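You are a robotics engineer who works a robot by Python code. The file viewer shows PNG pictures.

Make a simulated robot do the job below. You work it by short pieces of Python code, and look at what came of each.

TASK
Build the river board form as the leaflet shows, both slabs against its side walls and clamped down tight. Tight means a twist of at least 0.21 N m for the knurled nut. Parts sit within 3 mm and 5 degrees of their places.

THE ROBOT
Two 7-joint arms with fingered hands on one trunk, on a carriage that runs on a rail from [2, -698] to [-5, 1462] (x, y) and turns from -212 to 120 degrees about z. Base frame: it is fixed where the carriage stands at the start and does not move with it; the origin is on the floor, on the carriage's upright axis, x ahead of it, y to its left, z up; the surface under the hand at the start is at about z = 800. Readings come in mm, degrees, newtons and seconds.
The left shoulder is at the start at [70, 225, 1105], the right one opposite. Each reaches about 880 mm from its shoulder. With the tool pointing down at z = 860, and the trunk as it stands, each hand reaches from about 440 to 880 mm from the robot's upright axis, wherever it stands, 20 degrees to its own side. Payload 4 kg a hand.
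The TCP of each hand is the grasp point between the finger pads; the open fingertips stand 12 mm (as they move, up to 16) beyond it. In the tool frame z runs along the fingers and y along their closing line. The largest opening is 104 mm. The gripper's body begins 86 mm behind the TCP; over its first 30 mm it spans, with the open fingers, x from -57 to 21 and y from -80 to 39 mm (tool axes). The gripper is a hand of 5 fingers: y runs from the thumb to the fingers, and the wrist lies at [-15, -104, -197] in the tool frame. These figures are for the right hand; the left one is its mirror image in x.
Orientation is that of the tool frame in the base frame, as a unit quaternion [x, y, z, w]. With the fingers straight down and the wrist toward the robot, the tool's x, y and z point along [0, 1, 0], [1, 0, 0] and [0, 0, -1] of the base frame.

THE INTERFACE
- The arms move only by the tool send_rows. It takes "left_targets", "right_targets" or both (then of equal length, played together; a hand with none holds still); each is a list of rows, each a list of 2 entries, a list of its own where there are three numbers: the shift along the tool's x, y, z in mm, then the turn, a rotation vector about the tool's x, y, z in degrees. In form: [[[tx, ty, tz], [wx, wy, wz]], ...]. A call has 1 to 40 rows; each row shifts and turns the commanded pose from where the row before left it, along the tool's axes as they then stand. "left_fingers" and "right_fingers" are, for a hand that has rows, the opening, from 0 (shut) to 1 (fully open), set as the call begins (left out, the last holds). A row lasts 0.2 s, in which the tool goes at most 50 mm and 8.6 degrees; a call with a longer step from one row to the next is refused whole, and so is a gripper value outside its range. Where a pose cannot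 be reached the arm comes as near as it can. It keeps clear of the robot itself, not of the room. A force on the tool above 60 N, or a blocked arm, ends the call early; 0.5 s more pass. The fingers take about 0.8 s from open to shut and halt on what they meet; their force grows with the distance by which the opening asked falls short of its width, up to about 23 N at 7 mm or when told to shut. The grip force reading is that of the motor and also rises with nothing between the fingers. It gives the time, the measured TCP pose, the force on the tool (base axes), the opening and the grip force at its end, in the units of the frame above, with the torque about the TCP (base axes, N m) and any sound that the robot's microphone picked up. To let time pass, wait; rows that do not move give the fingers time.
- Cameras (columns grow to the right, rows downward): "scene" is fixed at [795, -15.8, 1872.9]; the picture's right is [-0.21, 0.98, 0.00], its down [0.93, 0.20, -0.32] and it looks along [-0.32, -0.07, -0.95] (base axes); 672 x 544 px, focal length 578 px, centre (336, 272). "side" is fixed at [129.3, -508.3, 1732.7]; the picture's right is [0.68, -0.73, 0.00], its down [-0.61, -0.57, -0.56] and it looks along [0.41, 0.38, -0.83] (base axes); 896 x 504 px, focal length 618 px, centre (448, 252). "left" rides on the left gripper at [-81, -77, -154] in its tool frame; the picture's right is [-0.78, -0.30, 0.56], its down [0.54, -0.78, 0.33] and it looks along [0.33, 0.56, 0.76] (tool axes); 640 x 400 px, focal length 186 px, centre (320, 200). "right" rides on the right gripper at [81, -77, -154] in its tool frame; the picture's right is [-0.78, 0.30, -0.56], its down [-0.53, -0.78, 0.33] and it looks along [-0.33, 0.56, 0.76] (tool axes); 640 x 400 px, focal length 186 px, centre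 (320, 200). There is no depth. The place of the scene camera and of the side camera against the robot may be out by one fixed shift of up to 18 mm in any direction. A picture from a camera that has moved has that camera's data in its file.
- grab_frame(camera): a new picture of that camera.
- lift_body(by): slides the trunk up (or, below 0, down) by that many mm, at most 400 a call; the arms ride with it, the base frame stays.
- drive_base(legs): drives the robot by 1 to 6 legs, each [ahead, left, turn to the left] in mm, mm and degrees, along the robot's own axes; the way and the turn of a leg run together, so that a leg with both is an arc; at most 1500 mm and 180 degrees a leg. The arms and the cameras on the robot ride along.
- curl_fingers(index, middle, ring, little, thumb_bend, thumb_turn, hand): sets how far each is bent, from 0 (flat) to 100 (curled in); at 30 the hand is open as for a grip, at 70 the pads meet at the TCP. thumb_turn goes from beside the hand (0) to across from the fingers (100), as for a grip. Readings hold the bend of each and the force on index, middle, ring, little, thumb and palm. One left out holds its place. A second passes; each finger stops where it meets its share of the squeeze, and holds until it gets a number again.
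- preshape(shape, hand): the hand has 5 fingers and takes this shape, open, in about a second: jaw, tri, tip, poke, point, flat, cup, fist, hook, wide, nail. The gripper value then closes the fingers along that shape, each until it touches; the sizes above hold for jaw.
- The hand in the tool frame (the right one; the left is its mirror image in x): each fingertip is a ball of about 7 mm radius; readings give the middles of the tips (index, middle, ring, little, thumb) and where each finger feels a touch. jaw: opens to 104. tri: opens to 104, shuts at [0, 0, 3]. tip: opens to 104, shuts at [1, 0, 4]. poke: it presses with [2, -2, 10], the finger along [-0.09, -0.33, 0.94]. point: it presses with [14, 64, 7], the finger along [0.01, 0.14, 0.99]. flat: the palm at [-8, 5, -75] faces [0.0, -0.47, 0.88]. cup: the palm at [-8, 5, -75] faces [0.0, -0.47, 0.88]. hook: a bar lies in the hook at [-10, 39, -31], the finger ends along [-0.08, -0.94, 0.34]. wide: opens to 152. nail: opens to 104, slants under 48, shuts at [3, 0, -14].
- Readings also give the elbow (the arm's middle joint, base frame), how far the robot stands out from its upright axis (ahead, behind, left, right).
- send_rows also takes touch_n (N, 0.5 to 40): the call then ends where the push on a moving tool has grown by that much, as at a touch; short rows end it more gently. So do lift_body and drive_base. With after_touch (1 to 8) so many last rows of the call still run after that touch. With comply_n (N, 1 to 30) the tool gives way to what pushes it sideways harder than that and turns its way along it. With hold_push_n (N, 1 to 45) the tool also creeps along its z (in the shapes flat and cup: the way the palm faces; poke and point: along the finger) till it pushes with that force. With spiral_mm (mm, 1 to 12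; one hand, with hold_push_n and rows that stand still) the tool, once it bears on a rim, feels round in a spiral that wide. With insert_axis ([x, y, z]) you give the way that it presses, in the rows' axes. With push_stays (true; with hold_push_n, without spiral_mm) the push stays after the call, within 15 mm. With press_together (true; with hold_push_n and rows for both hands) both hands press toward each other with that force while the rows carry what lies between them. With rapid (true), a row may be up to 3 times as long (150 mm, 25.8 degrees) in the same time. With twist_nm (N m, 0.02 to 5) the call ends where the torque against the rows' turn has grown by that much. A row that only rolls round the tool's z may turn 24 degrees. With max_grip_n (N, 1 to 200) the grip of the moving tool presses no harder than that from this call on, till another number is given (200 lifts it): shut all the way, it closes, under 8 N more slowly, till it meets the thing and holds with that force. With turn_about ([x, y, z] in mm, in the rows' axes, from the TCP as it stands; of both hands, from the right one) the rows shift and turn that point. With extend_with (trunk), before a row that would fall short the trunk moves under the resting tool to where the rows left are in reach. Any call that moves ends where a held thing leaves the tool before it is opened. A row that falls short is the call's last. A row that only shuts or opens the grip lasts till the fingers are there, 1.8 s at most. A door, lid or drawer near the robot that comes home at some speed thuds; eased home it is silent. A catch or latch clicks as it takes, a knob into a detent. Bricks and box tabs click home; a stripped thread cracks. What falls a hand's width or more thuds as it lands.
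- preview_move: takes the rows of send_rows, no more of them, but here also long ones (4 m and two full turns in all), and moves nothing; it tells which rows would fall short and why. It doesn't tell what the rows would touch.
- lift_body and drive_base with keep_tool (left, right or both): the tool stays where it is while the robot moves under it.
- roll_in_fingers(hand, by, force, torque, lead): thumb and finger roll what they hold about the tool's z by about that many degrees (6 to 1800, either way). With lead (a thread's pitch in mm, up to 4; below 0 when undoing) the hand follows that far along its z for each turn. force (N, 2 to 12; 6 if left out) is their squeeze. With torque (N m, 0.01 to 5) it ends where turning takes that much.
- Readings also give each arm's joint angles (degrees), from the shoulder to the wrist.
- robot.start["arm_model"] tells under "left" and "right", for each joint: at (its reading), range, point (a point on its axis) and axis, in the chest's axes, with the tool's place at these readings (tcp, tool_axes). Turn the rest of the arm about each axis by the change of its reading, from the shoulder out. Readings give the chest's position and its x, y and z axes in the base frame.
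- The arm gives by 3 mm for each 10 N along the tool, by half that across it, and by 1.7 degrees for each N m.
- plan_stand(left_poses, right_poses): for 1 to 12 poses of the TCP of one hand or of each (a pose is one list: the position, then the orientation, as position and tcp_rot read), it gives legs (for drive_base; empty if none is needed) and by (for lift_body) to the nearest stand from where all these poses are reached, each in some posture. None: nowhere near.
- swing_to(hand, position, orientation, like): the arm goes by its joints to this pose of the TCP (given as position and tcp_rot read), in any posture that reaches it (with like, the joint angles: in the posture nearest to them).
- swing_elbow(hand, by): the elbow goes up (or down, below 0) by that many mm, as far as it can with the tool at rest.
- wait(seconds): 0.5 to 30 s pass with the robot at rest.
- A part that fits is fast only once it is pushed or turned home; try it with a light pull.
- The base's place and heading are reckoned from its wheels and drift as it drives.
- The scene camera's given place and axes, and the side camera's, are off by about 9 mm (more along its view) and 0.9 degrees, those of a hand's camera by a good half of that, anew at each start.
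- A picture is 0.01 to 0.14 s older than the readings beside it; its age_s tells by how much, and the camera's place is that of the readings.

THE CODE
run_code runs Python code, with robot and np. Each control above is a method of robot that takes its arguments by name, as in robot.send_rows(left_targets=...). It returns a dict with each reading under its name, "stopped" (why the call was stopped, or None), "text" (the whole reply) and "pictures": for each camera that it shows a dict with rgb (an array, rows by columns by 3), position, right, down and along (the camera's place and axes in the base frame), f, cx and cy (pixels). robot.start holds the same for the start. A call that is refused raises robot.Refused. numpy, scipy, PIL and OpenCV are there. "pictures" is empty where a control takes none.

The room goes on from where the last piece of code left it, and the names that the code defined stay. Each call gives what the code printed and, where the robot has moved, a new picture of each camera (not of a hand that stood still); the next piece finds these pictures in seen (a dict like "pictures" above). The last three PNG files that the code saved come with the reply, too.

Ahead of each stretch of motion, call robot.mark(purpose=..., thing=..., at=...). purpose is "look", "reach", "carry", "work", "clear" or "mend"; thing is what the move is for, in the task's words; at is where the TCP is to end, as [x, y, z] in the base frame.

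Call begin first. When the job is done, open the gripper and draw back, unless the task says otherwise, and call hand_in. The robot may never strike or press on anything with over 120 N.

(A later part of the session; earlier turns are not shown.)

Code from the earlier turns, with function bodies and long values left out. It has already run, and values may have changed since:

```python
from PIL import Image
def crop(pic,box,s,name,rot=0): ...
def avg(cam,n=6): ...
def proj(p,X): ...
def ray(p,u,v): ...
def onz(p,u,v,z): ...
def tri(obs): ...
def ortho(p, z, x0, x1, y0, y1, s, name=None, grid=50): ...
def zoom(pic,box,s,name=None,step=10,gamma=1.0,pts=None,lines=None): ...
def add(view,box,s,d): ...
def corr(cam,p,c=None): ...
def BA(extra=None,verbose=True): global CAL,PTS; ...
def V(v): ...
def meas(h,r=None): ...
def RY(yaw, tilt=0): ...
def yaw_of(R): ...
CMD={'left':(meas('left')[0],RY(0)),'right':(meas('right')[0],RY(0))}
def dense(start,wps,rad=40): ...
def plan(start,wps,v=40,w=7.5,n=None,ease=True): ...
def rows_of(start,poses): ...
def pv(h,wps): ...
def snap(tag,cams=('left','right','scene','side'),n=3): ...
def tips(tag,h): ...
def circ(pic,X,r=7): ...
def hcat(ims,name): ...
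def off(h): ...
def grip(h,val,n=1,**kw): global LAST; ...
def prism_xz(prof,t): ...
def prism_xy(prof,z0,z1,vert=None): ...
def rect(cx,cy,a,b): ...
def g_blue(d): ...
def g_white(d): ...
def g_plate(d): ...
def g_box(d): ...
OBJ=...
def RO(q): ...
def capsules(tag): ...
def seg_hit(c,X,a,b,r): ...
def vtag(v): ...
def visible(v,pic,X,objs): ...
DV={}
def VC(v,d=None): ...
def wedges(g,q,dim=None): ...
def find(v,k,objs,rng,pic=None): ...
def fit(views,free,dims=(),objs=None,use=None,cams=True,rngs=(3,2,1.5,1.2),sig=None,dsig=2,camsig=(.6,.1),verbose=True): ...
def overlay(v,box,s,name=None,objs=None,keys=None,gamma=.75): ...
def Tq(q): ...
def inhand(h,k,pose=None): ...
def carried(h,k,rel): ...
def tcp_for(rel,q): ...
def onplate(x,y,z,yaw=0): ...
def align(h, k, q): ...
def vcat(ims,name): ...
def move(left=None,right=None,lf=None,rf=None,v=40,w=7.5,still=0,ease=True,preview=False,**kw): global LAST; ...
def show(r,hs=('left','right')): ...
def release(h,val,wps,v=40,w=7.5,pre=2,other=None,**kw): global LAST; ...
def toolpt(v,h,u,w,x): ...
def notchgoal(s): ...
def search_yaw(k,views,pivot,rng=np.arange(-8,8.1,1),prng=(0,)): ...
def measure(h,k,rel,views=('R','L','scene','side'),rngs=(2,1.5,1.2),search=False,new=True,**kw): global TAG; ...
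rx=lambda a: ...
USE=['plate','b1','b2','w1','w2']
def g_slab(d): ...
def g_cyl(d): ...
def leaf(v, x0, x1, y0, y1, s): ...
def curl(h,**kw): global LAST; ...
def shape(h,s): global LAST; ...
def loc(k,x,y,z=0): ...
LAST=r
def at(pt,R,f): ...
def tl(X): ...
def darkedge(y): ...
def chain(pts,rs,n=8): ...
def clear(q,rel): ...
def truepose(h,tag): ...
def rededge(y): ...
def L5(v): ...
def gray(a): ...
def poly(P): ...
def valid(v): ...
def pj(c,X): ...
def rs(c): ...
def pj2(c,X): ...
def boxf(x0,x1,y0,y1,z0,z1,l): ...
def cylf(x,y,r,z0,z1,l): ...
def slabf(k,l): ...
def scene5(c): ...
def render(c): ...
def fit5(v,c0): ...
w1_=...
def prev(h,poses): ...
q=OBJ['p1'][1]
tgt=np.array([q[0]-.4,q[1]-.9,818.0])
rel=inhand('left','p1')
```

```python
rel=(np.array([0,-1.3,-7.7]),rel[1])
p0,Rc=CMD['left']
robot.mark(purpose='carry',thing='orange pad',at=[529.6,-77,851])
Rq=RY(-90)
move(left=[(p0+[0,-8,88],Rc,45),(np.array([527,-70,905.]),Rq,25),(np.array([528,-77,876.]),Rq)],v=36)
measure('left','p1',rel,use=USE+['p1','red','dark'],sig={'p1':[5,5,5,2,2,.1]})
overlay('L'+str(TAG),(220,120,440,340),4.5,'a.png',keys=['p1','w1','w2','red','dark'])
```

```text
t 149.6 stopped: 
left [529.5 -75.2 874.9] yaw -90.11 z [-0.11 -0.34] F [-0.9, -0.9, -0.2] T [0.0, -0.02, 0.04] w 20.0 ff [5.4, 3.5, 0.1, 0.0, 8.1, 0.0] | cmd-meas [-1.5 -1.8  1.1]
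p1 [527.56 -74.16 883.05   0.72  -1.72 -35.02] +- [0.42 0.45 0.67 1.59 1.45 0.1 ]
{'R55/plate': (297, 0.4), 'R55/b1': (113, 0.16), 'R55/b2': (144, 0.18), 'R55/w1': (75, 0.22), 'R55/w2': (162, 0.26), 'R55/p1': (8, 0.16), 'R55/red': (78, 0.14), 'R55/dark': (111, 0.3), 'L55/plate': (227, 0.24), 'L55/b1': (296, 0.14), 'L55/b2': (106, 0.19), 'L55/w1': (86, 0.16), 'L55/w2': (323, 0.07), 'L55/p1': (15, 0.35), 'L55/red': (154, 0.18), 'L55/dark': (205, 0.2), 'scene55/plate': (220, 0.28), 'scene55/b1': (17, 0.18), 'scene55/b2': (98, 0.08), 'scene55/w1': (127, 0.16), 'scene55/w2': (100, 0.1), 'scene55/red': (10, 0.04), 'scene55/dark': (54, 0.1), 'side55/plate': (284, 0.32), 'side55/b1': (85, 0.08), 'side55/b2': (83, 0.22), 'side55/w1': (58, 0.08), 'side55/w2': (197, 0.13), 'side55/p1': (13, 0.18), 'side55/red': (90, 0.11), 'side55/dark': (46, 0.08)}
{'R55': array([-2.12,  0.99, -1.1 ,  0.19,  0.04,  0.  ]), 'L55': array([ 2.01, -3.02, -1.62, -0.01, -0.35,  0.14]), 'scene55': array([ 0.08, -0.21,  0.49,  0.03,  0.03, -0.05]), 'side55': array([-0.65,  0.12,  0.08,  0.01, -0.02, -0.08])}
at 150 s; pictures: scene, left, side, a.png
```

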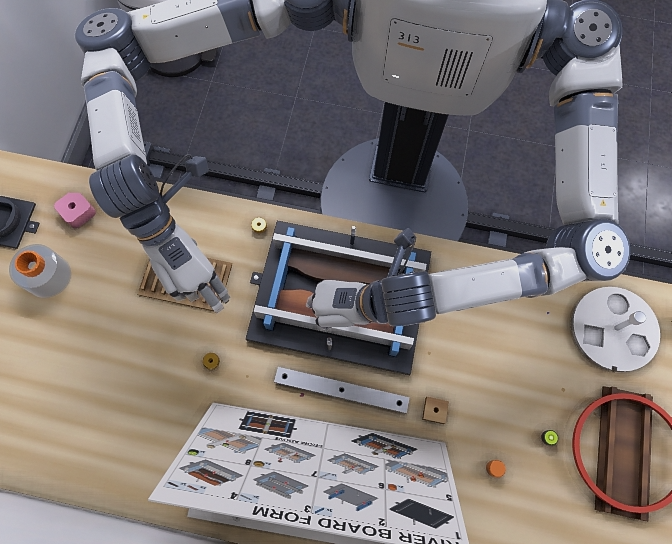

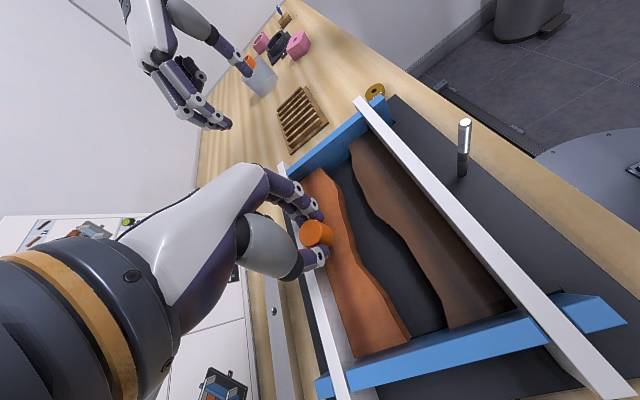

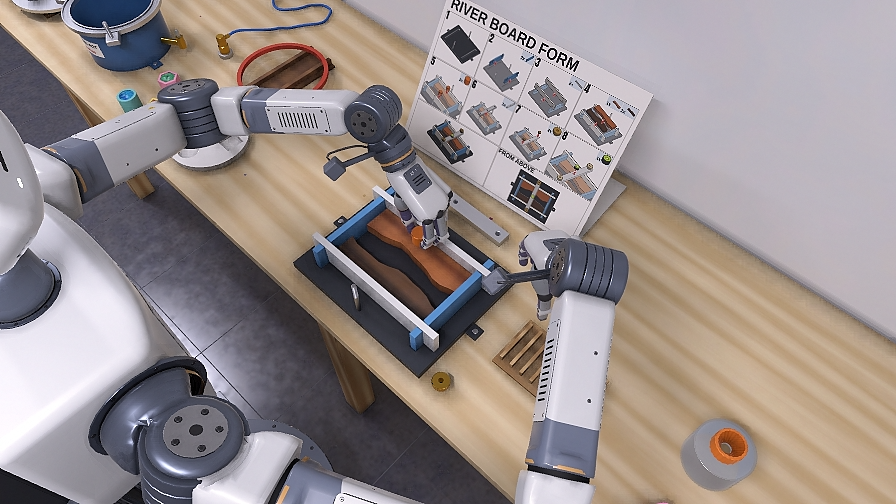

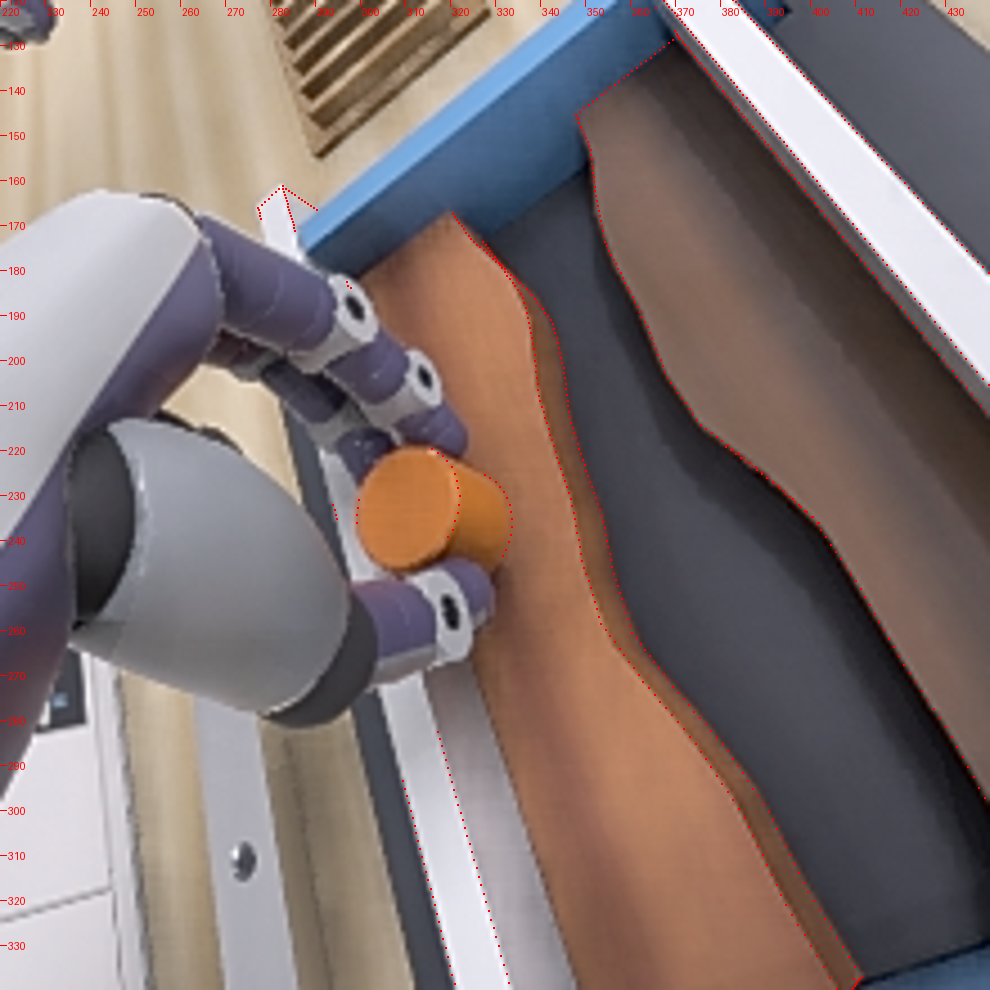

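```python
for k in('red','dark'): OBJ[k][1][2:5]=[835.3,0,0]
FL=[2,2,.5,.2,.2,1]
vs=['R55','L55','scene55','side55']
for v in vs: DV[v]=DV[v]*0 if v[0] in 'RL' else DV[v.replace('55','49')].copy()
M=fit(vs,['b1','b2','w1','w2','red','dark','p1'],use=USE+['red','dark','p1'],rngs=(3,2,1.5,1.2),sig={'red':FL,'dark':FL,'p1':[5,5,5,2,2,.1],**{k:[2,2,1,2,.5,.5] for k in USE}})
overlay('side55',(280,170,540,390),4.5,'a.png',keys=USE+['red','dark','p1'])
overlay('L55',(240,80,640,400),3,'b.png',keys=USE+['red','dark','p1'])
```

```text
b1 [486.03  40.85 859.59  -0.21   0.21  -0.05] +- [0.12 0.11 0.19 0.16 0.13 0.05]
b2 [ 485.52 -191.95  860.25   -0.59    0.07   -0.06] +- [0.16 0.11 0.18 0.43 0.13 0.08]
w1 [557.24 -75.87 860.34   0.66  -0.13 -90.06] +- [0.14 0.29 0.25 0.25 0.12 0.07]
w2 [414.66 -75.63 860.18   0.04  -0.17 -90.09] +- [0.07 0.18 0.22 0.14 0.1  0.03]
red [551.55 -76.89 835.36  -0.12   0.02  89.98] +- [0.12 0.15 0.25 0.17 0.13 0.08]
dark [420.7  -76.37 835.14  -0.    -0.04 -90.11] +- [0.08 0.17 0.24 0.19 0.15 0.05]
p1 [528.66 -74.28 882.78   1.26  -2.33 -35.02] +- [0.39 0.44 0.65 1.46 1.4  0.1 ]
{'R55/plate': (280, 0.15), 'R55/b1': (112, 0.07), 'R55/b2': (146, 0.17), 'R55/w1': (74, 0.2), 'R55/w2': (162, 0.19), 'R55/red': (96, 0.12), 'R55/dark': (110, 0.25), 'R55/p1': (6, 0.17), 'L55/plate': (239, 0.07), 'L55/b1': (290, 0.06), 'L55/b2': (106, 0.07), 'L55/w1': (86, 0.07), 'L55/w2': (354, 0.07), 'L55/red': (191, 0.09), 'L55/dark': (204, 0.12), 'L55/p1': (14, 0.08), 'scene55/plate': (247, 0.25), 'scene55/b1': (15, 0.15), 'scene55/b2': (98, 0.09), 'scene55/w1': (131, 0.06), 'scene55/w2': (100, 0.09), 'scene55/red': (17, 0.18), 'scene55/dark': (54, 0.08), 'side55/plate': (268, 0.07), 'side55/b1': (85, 0.06), 'side55/b2': (82, 0.11), 'side55/w1': (55, 0.05), 'side55/w2': (198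, 0.04), 'side55/red': (102, 0.1), 'side55/dark': (46, 0.1), 'side55/p1': (11, 0.24)}
{'R55': array([-0.85,  0.93, -0.23,  0.08, -0.13,  0.07]), 'L55': array([-0.2 , -1.78, -1.14,  0.13,  0.09, -0.03]), 'scene55': array([-0.01,  0.08, -0.02,  0.01,  0.02,  0.01]), 'side55': array([-0.24, -0.24,  0.38,  0.  , -0.01, -0.01])}
at 150 s; pictures: a.png, b.png
```

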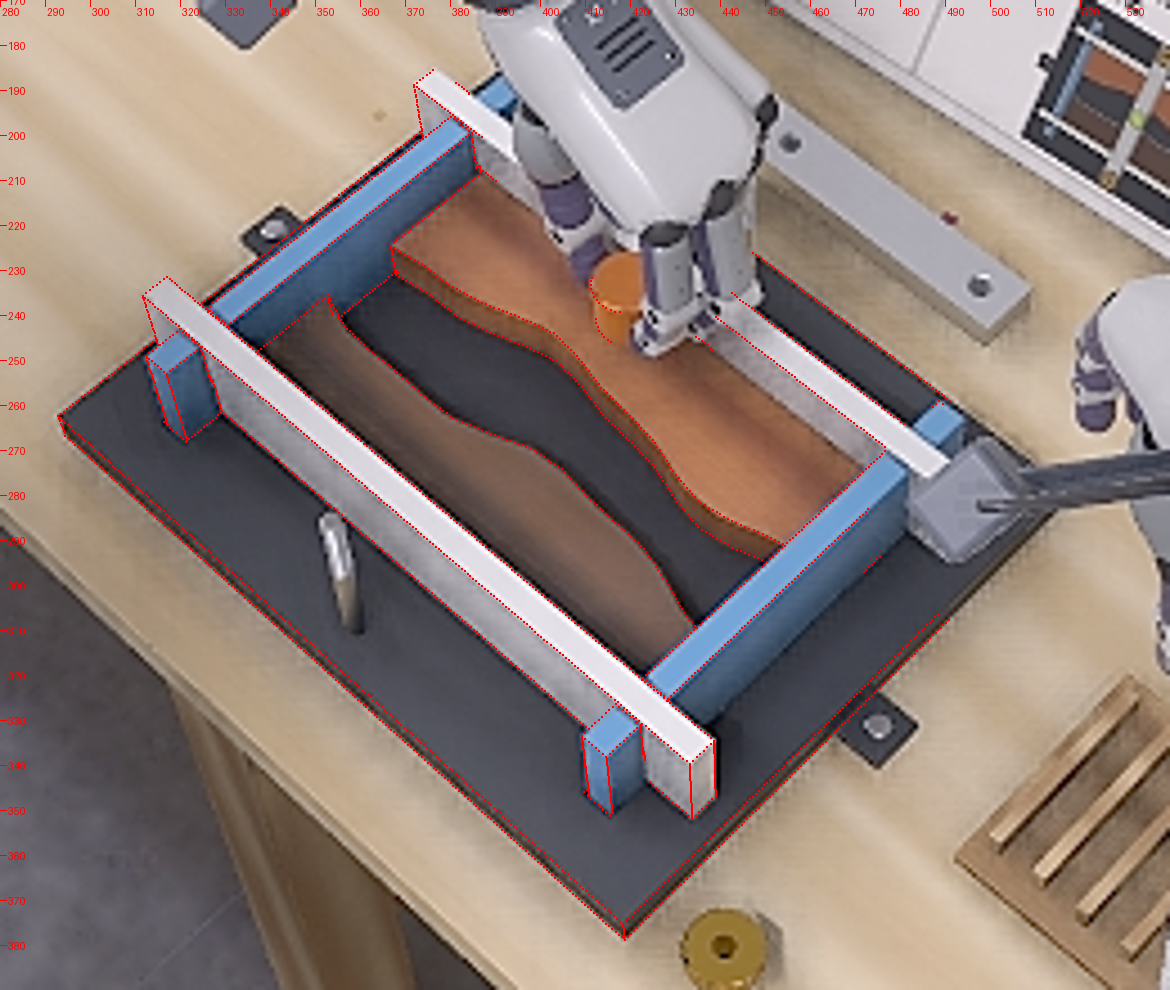

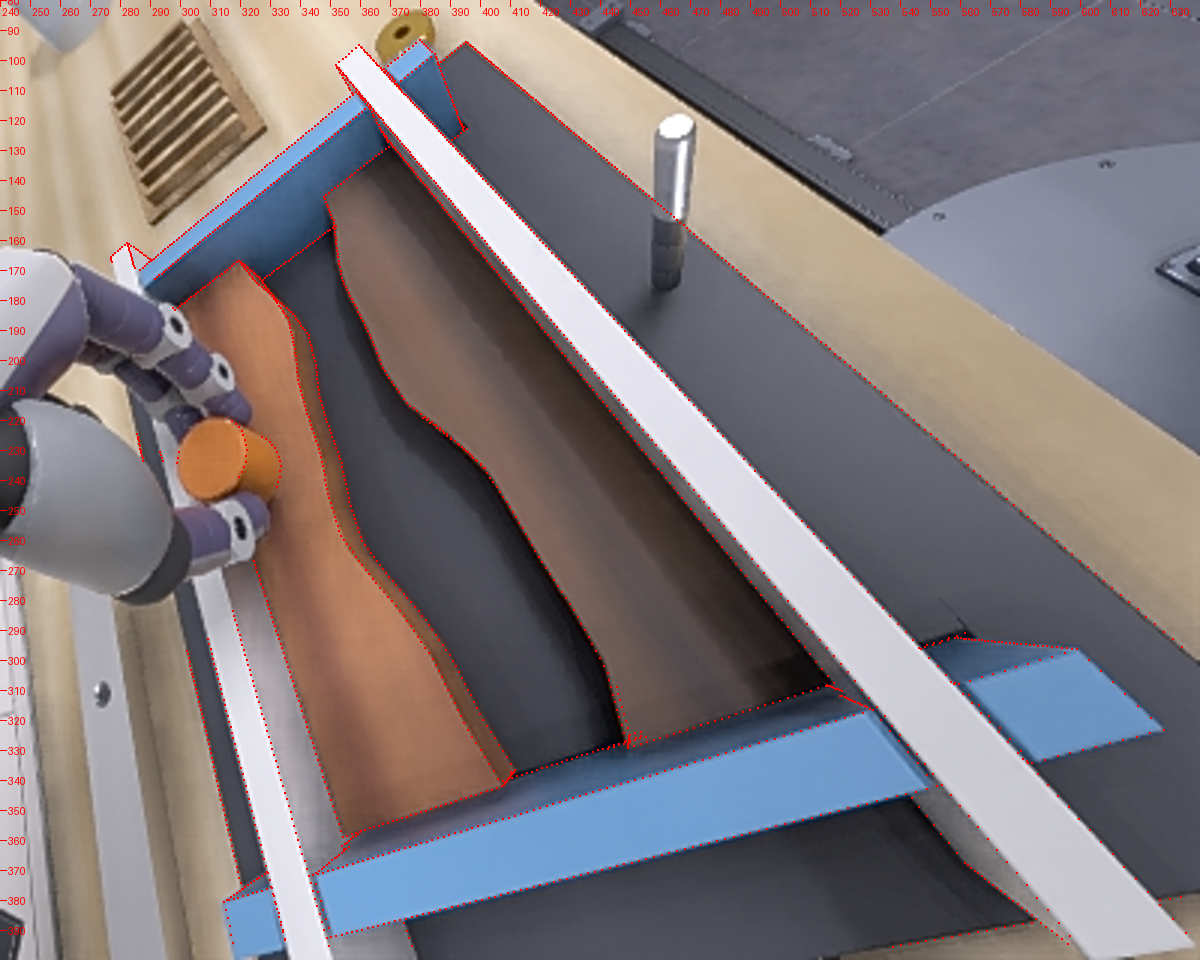

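```python
PADF=np.array([529.9,-75.9]);PADN=np.array([442.6,-75.9])
rel=inhand('left','p1');print(rel[0])
p0,Rc=CMD['left'];d=PADF-OBJ['p1'][1][:2]
move(left=[(p0+[d[0],d[1],-8],Rc,3),(p0+[d[0],d[1],-28],Rc)],v=4,touch_n=2.5,ease=False)
USE2=USE+['red','dark']
measure('left','p1',rel,use=USE2+['p1'],sig={'p1':[5,5,5,2,2,.1]})
overlay('L'+str(TAG),(220,120,440,340),4.5,'a.png',keys=['p1','w1','w2','red','dark'])
```

```text
[-0.85 -0.87 -7.88]
t 151.9 stopped: stopped in row 8 (left hand): the force on the tool changed by as much as was asked; the c
left [530.9 -76.3 851.2] yaw -90.11 z [-0.12 -0.46] F [0.4, -0.3, 1.2] T [-0.02, -0.02, -0.02] w 20.0 ff [5.8, 3.7, 0.0, 0.0, 8.5, 0.0] | cmd-meas [-1.66 -2.32  0.  ]
p1 [530.03 -74.4  859.52   1.52  -1.93 -35.02] +- [0.39 0.53 0.71 1.59 1.22 0.1 ]
{'R56/plate': (267, 0.15), 'R56/b1': (113, 0.09), 'R56/b2': (147, 0.18), 'R56/w1': (70, 0.21), 'R56/w2': (160, 0.17), 'R56/red': (83, 0.15), 'R56/dark': (110, 0.24), 'R56/p1': (7, 0.11), 'L56/plate': (238, 0.06), 'L56/b1': (268, 0.1), 'L56/b2': (117, 0.08), 'L56/w1': (92, 0.08), 'L56/w2': (388, 0.09), 'L56/red': (206, 0.14), 'L56/dark': (228, 0.12), 'L56/p1': (15, 0.12), 'scene56/plate': (246, 0.24), 'scene56/b1': (13, 0.11), 'scene56/b2': (99, 0.09), 'scene56/w1': (103, 0.06), 'scene56/w2': (94, 0.1), 'scene56/red': (17, 0.19), 'scene56/dark': (60, 0.09), 'side56/plate': (259, 0.08), 'side56/b1': (85, 0.06), 'side56/b2': (80, 0.1), 'side56/w1': (43, 0.05), 'side56/w2': (196, 0.03), 'side56/red': (92, 0.11), 'side56/dark': (46, 0.1), 'side56/p1': (11, 0.14)}
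{'R56': array([-0.88,  0.93, -0.25,  0.08, -0.12,  0.06]), 'L56': array([-0.17, -2.48, -0.44,  0.14,  0.1 , -0.04]), 'scene56': array([-0.  ,  0.06, -0.04,  0.  ,  0.02,  0.01]), 'side56': array([-0.24, -0.23,  0.41,  0.  , -0.01, -0.01])}
at 152 s; pictures: scene, left, side, a.png
```

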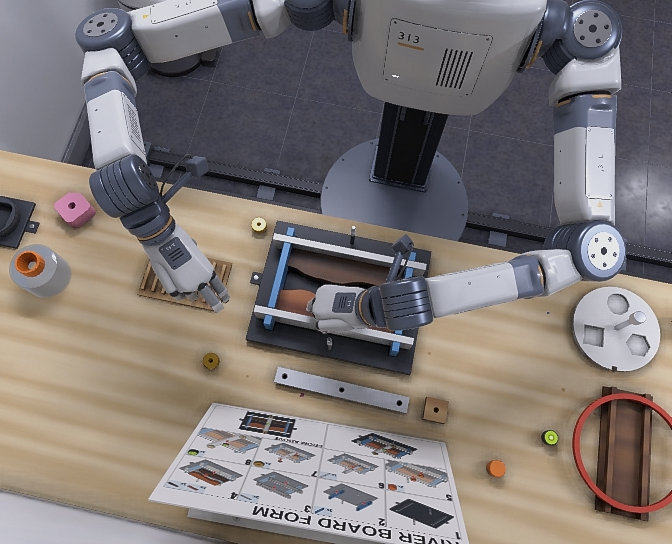

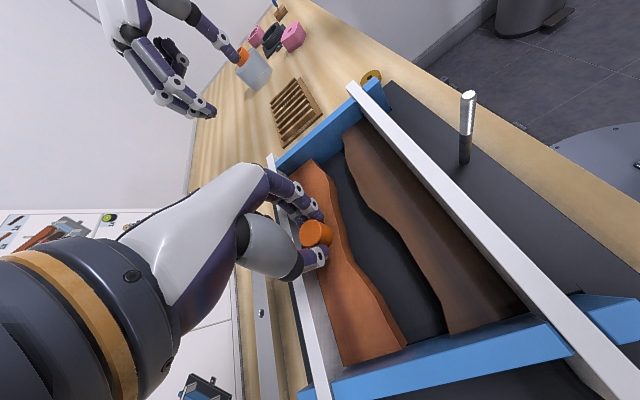

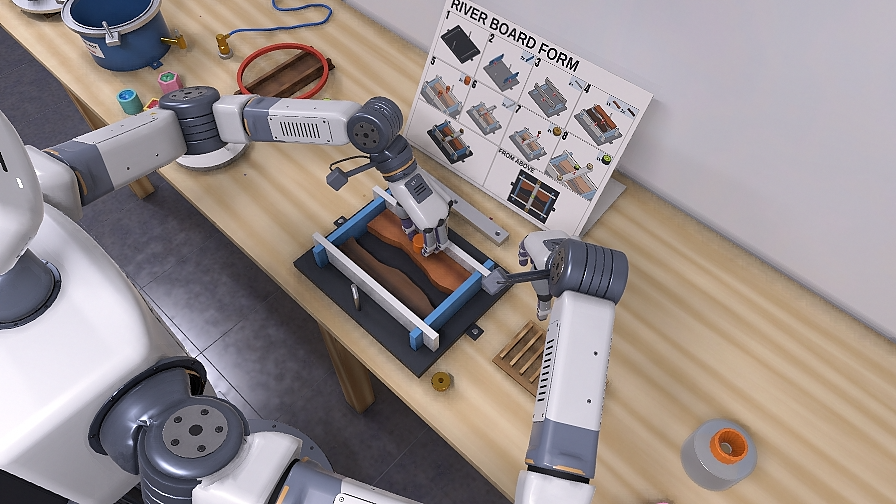

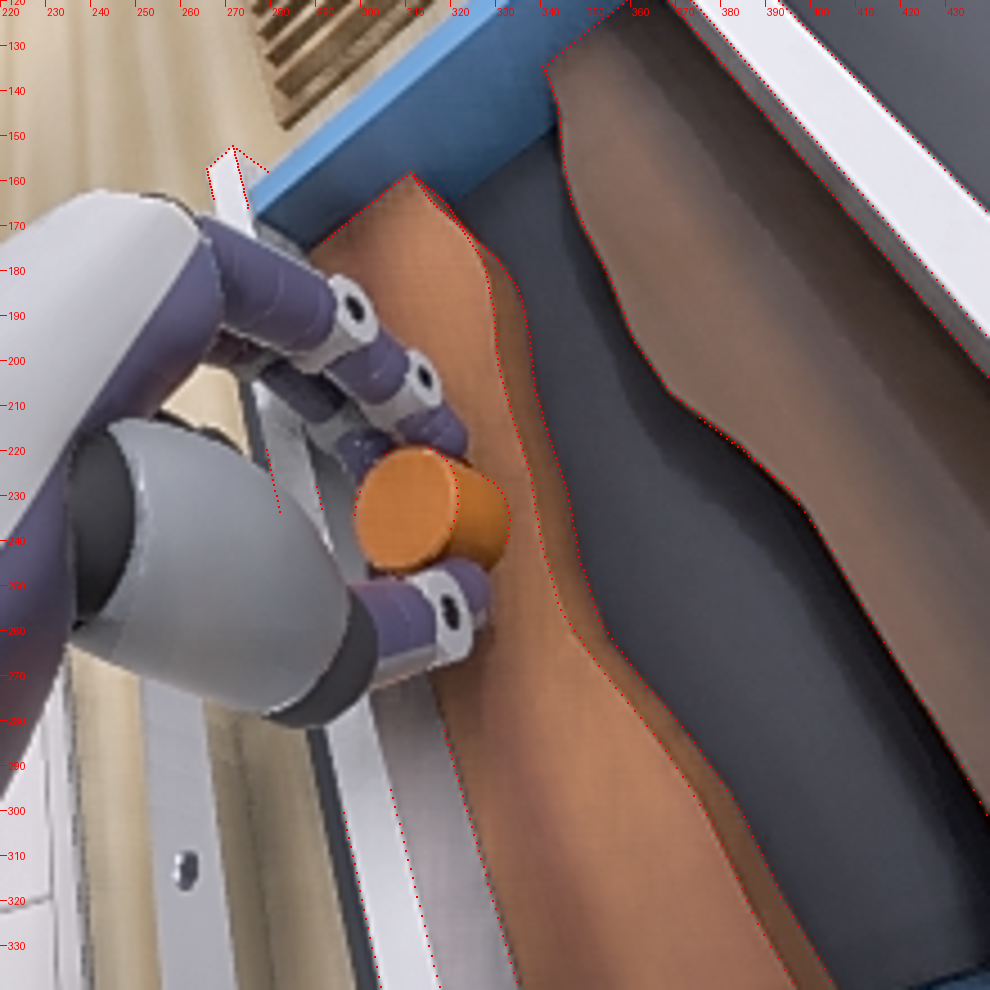

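```python
_caps=capsules
def fitfree(vs,k,sig,rngs=(1.5,1.2,1),dims=()):
    global capsules
    capsules=lambda t:[]
    try: M=fit(vs,[k],use=[k],cams=False,rngs=rngs,sig={k:sig},dims=dims)
    finally: capsules=_caps
    return M
def ov2(v,k,s=8,half=32,name=None,keys=None):
    global capsules
    u=proj(VC(v),[OBJ[k][1][:3]-[0,0,8]])[0];b=(int(u[0]-half),int(u[1]-half),int(u[0]+half),int(u[1]+half))
    capsules=lambda t:[]
    try: return overlay(v,b,s,name,keys=keys or [k])
    finally: capsules=_caps
OBJ['p1'][1][3:]=0
fitfree(['L56','R56','side56'],'p1',[5,5,5,.5,.5,.1],dims=('pad',))
hcat([ov2(v,'p1',7) for v in('L56','R56','side56')]).save('a.png')
```

```text
p1 [530.4  -74.71 859.05  -0.04  -0.18   0.  ] +- [0.3  0.24 0.42 0.47 0.48 0.1 ]
pad [13.87 23.83]
{'L56/p1': (33, 0.21), 'R56/p1': (26, 0.3), 'side56/p1': (35, 0.25)}
Traceback (most recent call last):
  File "code95", line 16, in <module>
    hcat([ov2(v,'p1',7) for v in('L56','R56','side56')]).save('a.png')
    ~~~~^^^^^^^^^^^^^^^^^^^^^^^^^^^^^^^^^^^^^^^^^^^^^^^^
TypeError: hcat() missing 1 required positional argument: 'name'
at 152 s; pictures: none, as the robot has not moved
```

```python
p0,Rc=CMD['left']
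move(left=[(p0+[-.6,-1.3,0],Rc)],v=2,ease=False)
p0,Rc=CMD['left']
robot.mark(purpose='reach',thing='second orange pad',at=[736,251,817])
q2=OBJ['p2'][1]
R2=RY(-70)
release('left',.44,[(p0+[0,0,62],Rc,25),(np.array([690,215,905.]),RY(-74),50),(np.array([q2[0]-2,q2[1]-1,848.]),R2)],v=36,w=7.5,pre=2)
OBJ['p1'][1][:]=[529.9,-75.9,859.2,0,0,0]
measure('left','p1',None,use=USE2+['p1'],views=('R','scene','side'),sig={'p1':[5,5,.5,.1,.1,.1]},verbose=False);print(OBJ['p1'][1])
fitfree(['L'+str(TAG)],'p2',[5,5,.5,.1,.1,.1],rngs=(3,2,1.2))
hcat([ov2('L'+str(TAG),'p2',7)]+[ov2(v+str(TAG),'p1',7) for v in('R','side')],'a.png')
```

```text
t 152.5 stopped: 
left [529.3 -77.8 852.2] yaw -90.11 z [-0.23  0.11] F [-0.2, 0.4, 2.3] T [0.04, 0.02, -0.03] w 19.6 ff [5.8, 2.3, 0.0, 0.1, 9.1, 0.1] | cmd-meas [-0.66 -2.12 -1.  ]
t 157.3 stopped: 
left [736.7 251.4 848.5] yaw -70.19 z [-0.02  0.11] F [0.3, 0.6, 0.4] T [0.02, -0.01, 0.01] w 44.9 ff [0.1, 0.1, 0.1, 0.0, 0.1, 0.0] | cmd-meas [-1.4  -1.41 -0.5 ]
[530.09 -75.81 859.12  -0.    -0.    -0.  ]
p2 [736.73 253.37 823.67  -0.    -0.01   0.  ] +- [0.38 0.29 0.49 0.1  0.1  0.1 ]
{'L57/p2': (37, 0.26)}
at 157 s; pictures: scene, left, side, a.png
```

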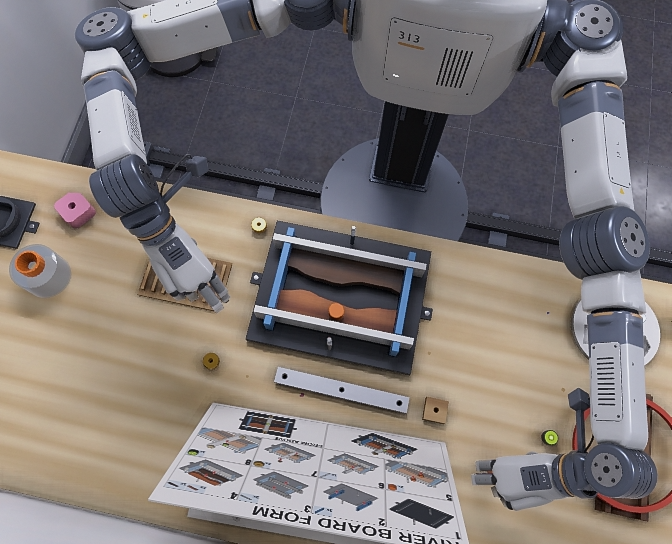

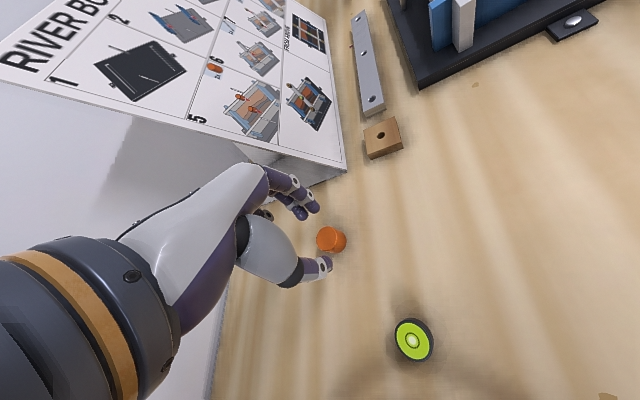

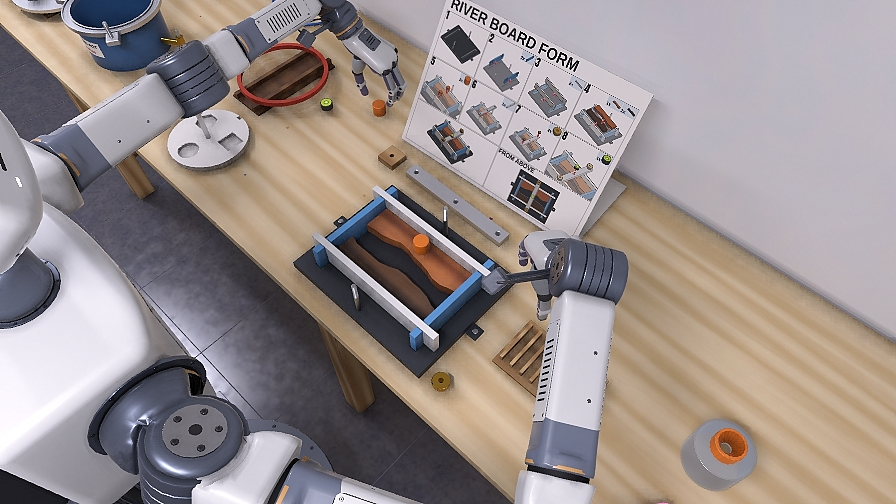

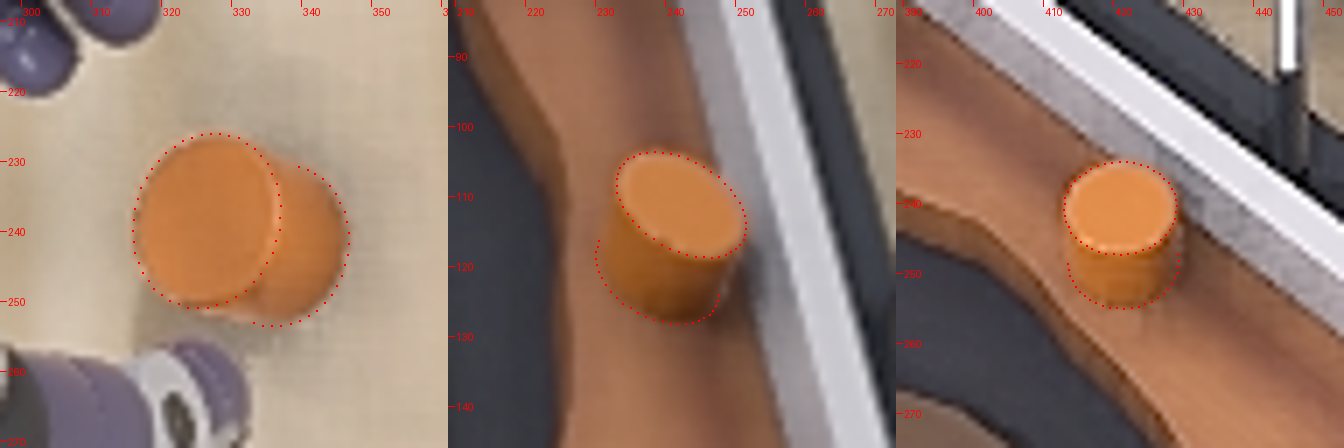

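```python
p0,Rc=CMD['left'];pm=meas('left')[0];q=OBJ['p2'][1]
move(left=[(p0+[q[0]-pm[0],q[1]-pm[1]-.8,817.2-pm[2]],Rc)],v=10)
pm=meas('left')[0];d=np.r_[q[:2]-pm[:2],0];print(d)
if np.abs(d).max()<4:
    move(left=[(CMD['left'][0]+d*.7*(np.abs(d).max()>1.5),Rc)],lf=0,v=3,ease=False,still=4,max_grip_n=9)
    print(LAST['left_fingertips'],LAST['left_touch'])
    TAG+=1;snap(TAG,('left',));fitfree(['L'+str(TAG)],'p2',[5,5,.5,.1,.1,.1],rngs=(3,2,1.2));rel=inhand('left','p2');print(rel[0])
    ov2('L'+str(TAG),'p2',8,name='a.png')
```

```text
t 158.4 stopped: 
left [734.7 250.7 833.3] yaw -70.19 z [-0.15  0.21] F [-0.5, -0.4, 0.5] T [0.01, 0.01, -0.02] w 44.9 ff [0.0, 0.0, 0.0, 0.0, 0.1, 0.0] | cmd-meas [  0.63   0.46 -16.6 ]
  > left hand out of reach, approached as far as the arm can: row 4 (row 4: the arm is stretched; short by 8.0 mm and 0.0 degrees)
[2.03 2.67 0.  ]
t 159.8 stopped: 
left [733.5 252.7 832.8] yaw -70.19 z [-0.04  0.23] F [-0.1, 0.5, 3.9] T [0.02, 0.03, 0.0] w 14.4 ff [2.4, 1.4, 0.0, 0.0, 4.2, 0.1] | cmd-meas [  3.25   0.32 -16.1 ]
[[-9.0, 12.5, 3.8], [8.9, 16.5, 4.1], [24.7, -7.2, -55.6], [35.3, -8.1, -61.6], [0.0, -17.5, 2.9]] [[-7.1, 10.2, 8.2], [6.1, 11.5, 10.0], None, None, [1.6, -12.6, 7.7]]
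p2 [736.83 255.4  823.61  -0.    -0.     0.  ] +- [0.4  0.3  0.48 0.1  0.1  0.1 ]
{'L58/p2': (35, 0.18)}
[ 4.04 -1.38  9.19]
at 160 s; pictures: scene, left, side, a.png
```

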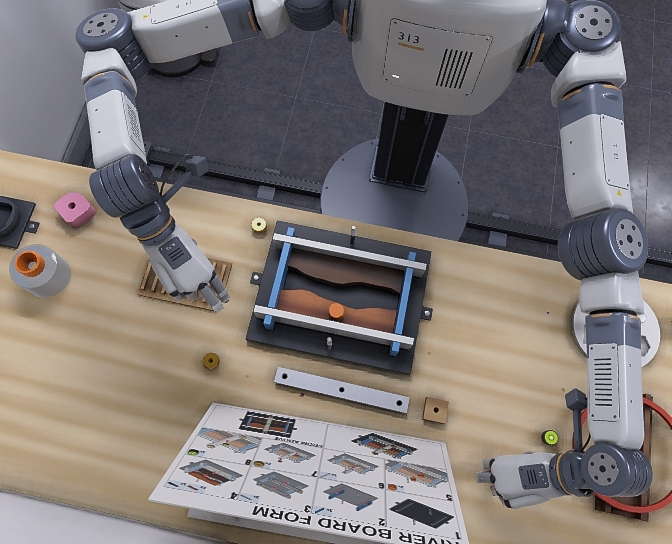

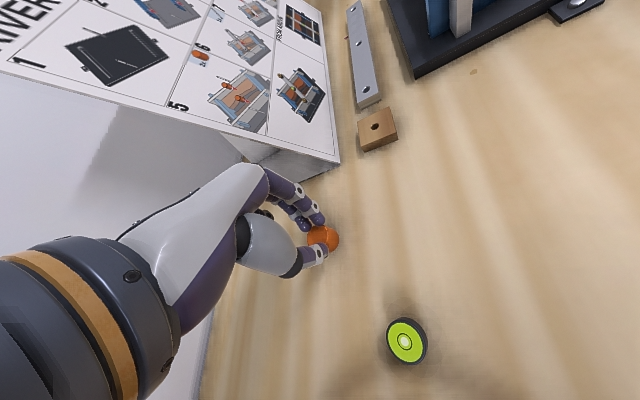

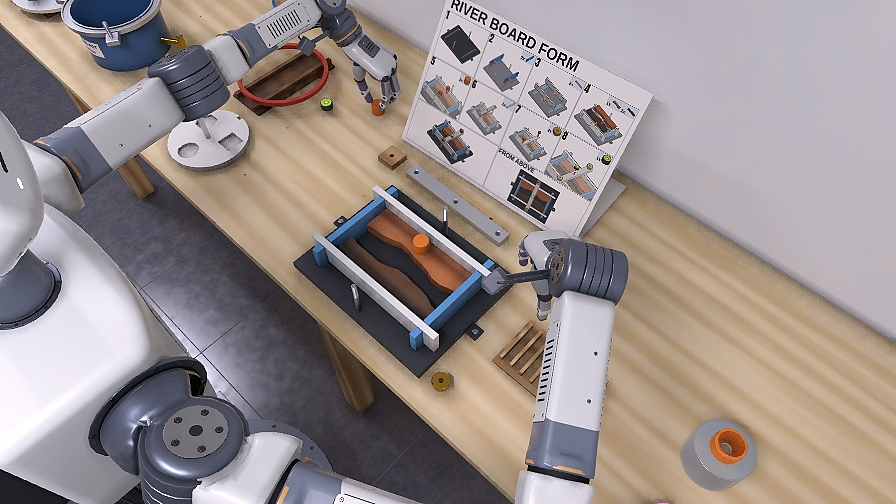

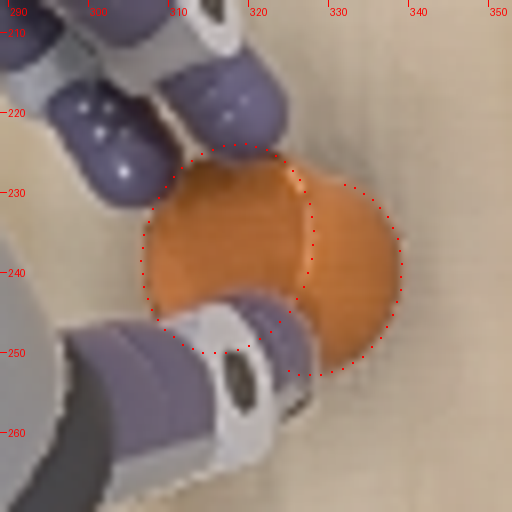

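```python
pm,Rm=meas('left');CMD['left']=(pm+[0,0,-1],RY(-70));q=OBJ['p2'][1]
R2=RY(-50)
w_=[(np.array([q[0],q[1]-1,832.]),RY(-58),3),(np.array([q[0],q[1]-1,817.3]),R2)]
r=move(left=w_,preview=True,v=8,w=5)
if r['text'].startswith('every row'):
    robot.mark(purpose='mend',thing='second orange pad',at=[q[0],q[1],817])
    release('left',.46,w_,v=8,w=5,pre=1)
    TAG+=1;snap(TAG,('left',));fitfree(['L'+str(TAG)],'p2',[5,5,.5,.1,.1,.1],rngs=(3,2,1.2));rel=inhand('left','p2');print(rel[0])
    ov2('L'+str(TAG),'p2',8,name='a.png')
```

```text
7 every row is in reach
left fingertips at the last pose, as now bent (base frame): [[741.0, 239.0, 813.0], [757.0, 248.0, 813.0], [754.0, 276.0, 873.0], [762.0, 284.0, 879.0], [729.0, 268.0, 814.0]]
t 162.6 stopped: 
left [739.9 254.4 817.4] yaw -50.01 z [-0.29  0.14] F [-0.5, -0.5, 0.3] T [0.0, 0.01, -0.02] w 48.1 ff [0.0, 0.1, 0.0, 0.1, 0.1, 0.0] | cmd-meas [-3.07  0.   -0.1 ]
p2 [736.38 253.29 823.63  -0.    -0.     0.  ] +- [0.92 1.34 0.5  0.1  0.1  0.1 ]
{'L59/p2': (11, 0.68)}
[-3.42 -1.44 -6.21]
at 163 s; pictures: scene, left, side, a.png
```

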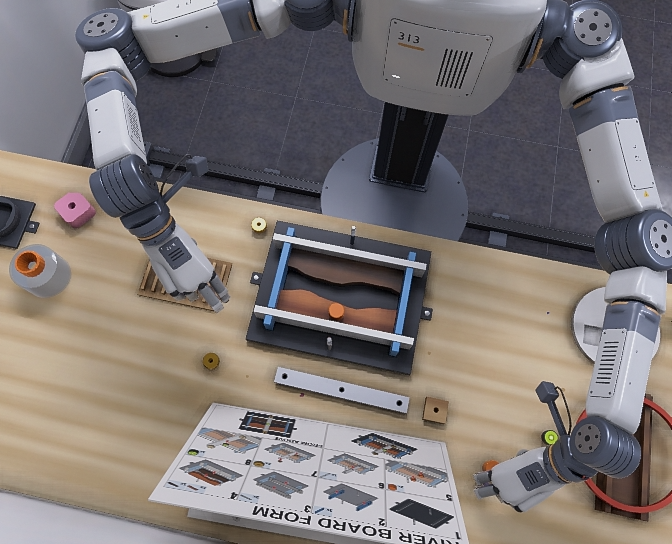

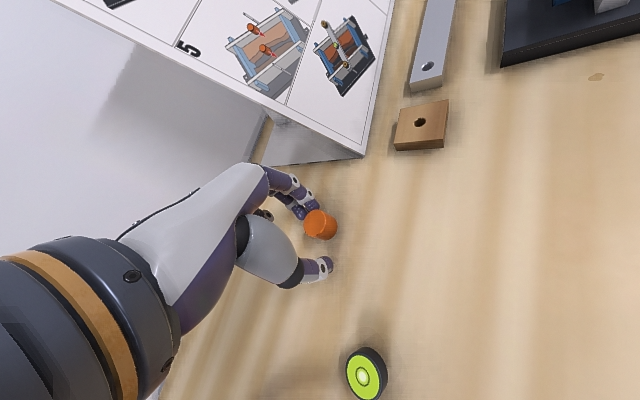

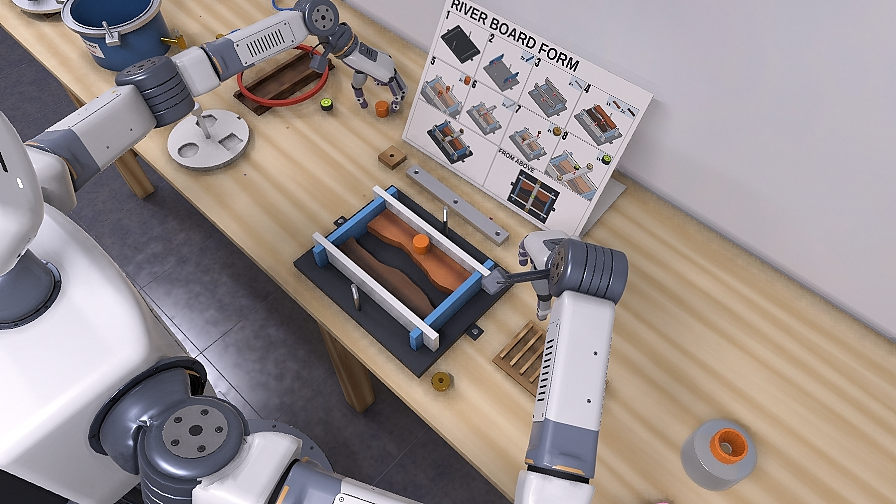

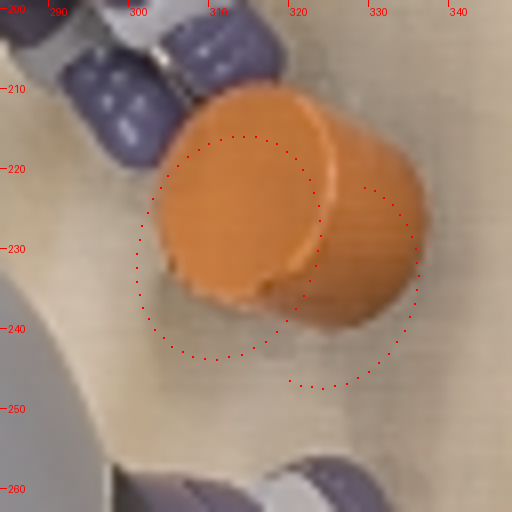

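```python
OBJ['p2'][1][:3]=onz(VC('L59'),313.7,223,824.2) if np.size(onz(VC('L59'),313.7,223,824.2))==3 else 0
fitfree(['L59'],'p2',[5,5,.5,.1,.1,.1],rngs=(3,2,1.2));rel=inhand('left','p2');print(rel[0])
pm,Rm=meas('left');d=Rm.apply([rel[0][0],rel[0][1]+1,0]);d[2]=0;print(d)
if np.abs(d).max()<10:
    move(left=[(CMD['left'][0]+d,CMD['left'][1])],v=5,ease=False)
    grip('left',0,max_grip_n=9);print(LAST['left_touch'])
    TAG+=1;snap(TAG,('left',));carried('left','p2',(np.array([0,-1,-7.]),rel[1]));fitfree(['L'+str(TAG)],'p2',[5,5,.5,.1,.1,.1],rngs=(3,2,1.2));rel=inhand('left','p2');print(rel[0])
    ov2('L'+str(TAG),'p2',8,name='a.png')
Image.fromarray(leaf('L59',0,215,0,185,6)).save('b.png')
```

```text
p2 [736.01 246.1  824.01  -0.    -0.01   0.  ] +- [0.46 0.25 0.48 0.1  0.1  0.1 ]
{'L59/p2': (37, 0.31)}
[-8.33  3.83 -6.61]
[-3.28 -9.05  0.  ]
t 163.5 stopped: 
left [737.6 245.7 816.2] yaw -50.23 z [-0.19  0.18] F [0.3, 0.3, -0.2] T [-0.01, -0.01, 0.02] w 48.1 ff [0.1, 0.0, 0.0, 0.0, 0.1, 0.0] | cmd-meas [-4.05 -0.35  1.1 ]
t 165.0 stopped: 
left [737.8 245.6 816. ] yaw -50.23 z [-0.19  0.18] F [-0.7, 1.1, 0.1] T [-0.02, 0.0, -0.03] w 18.9 ff [4.3, 2.7, 0.0, 0.1, 6.9, 0.1] | cmd-meas [-4.25 -0.25  1.3 ]
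[[-9.5, 14.6, 3.4], [8.0, 15.7, 3.6], [25.0, -6.5, -57.2], [36.5, -8.9, -63.3], [-1.2, -20.9, 3.4]]
[[-5.6, 10.4, 4.0], [6.6, 12.0, 4.1], None, None, [1.7, -15.3, 2.3]]
p2 [736.28 248.85 823.01   0.04  -0.12  -0.22] +- [0.43 0.27 0.48 0.1  0.1  0.1 ]
{'L60/p2': (34, 0.19)}
[ 0.91 -3.5  -6.99]
at 165 s; pictures: scene, left, side, a.png, b.png
```

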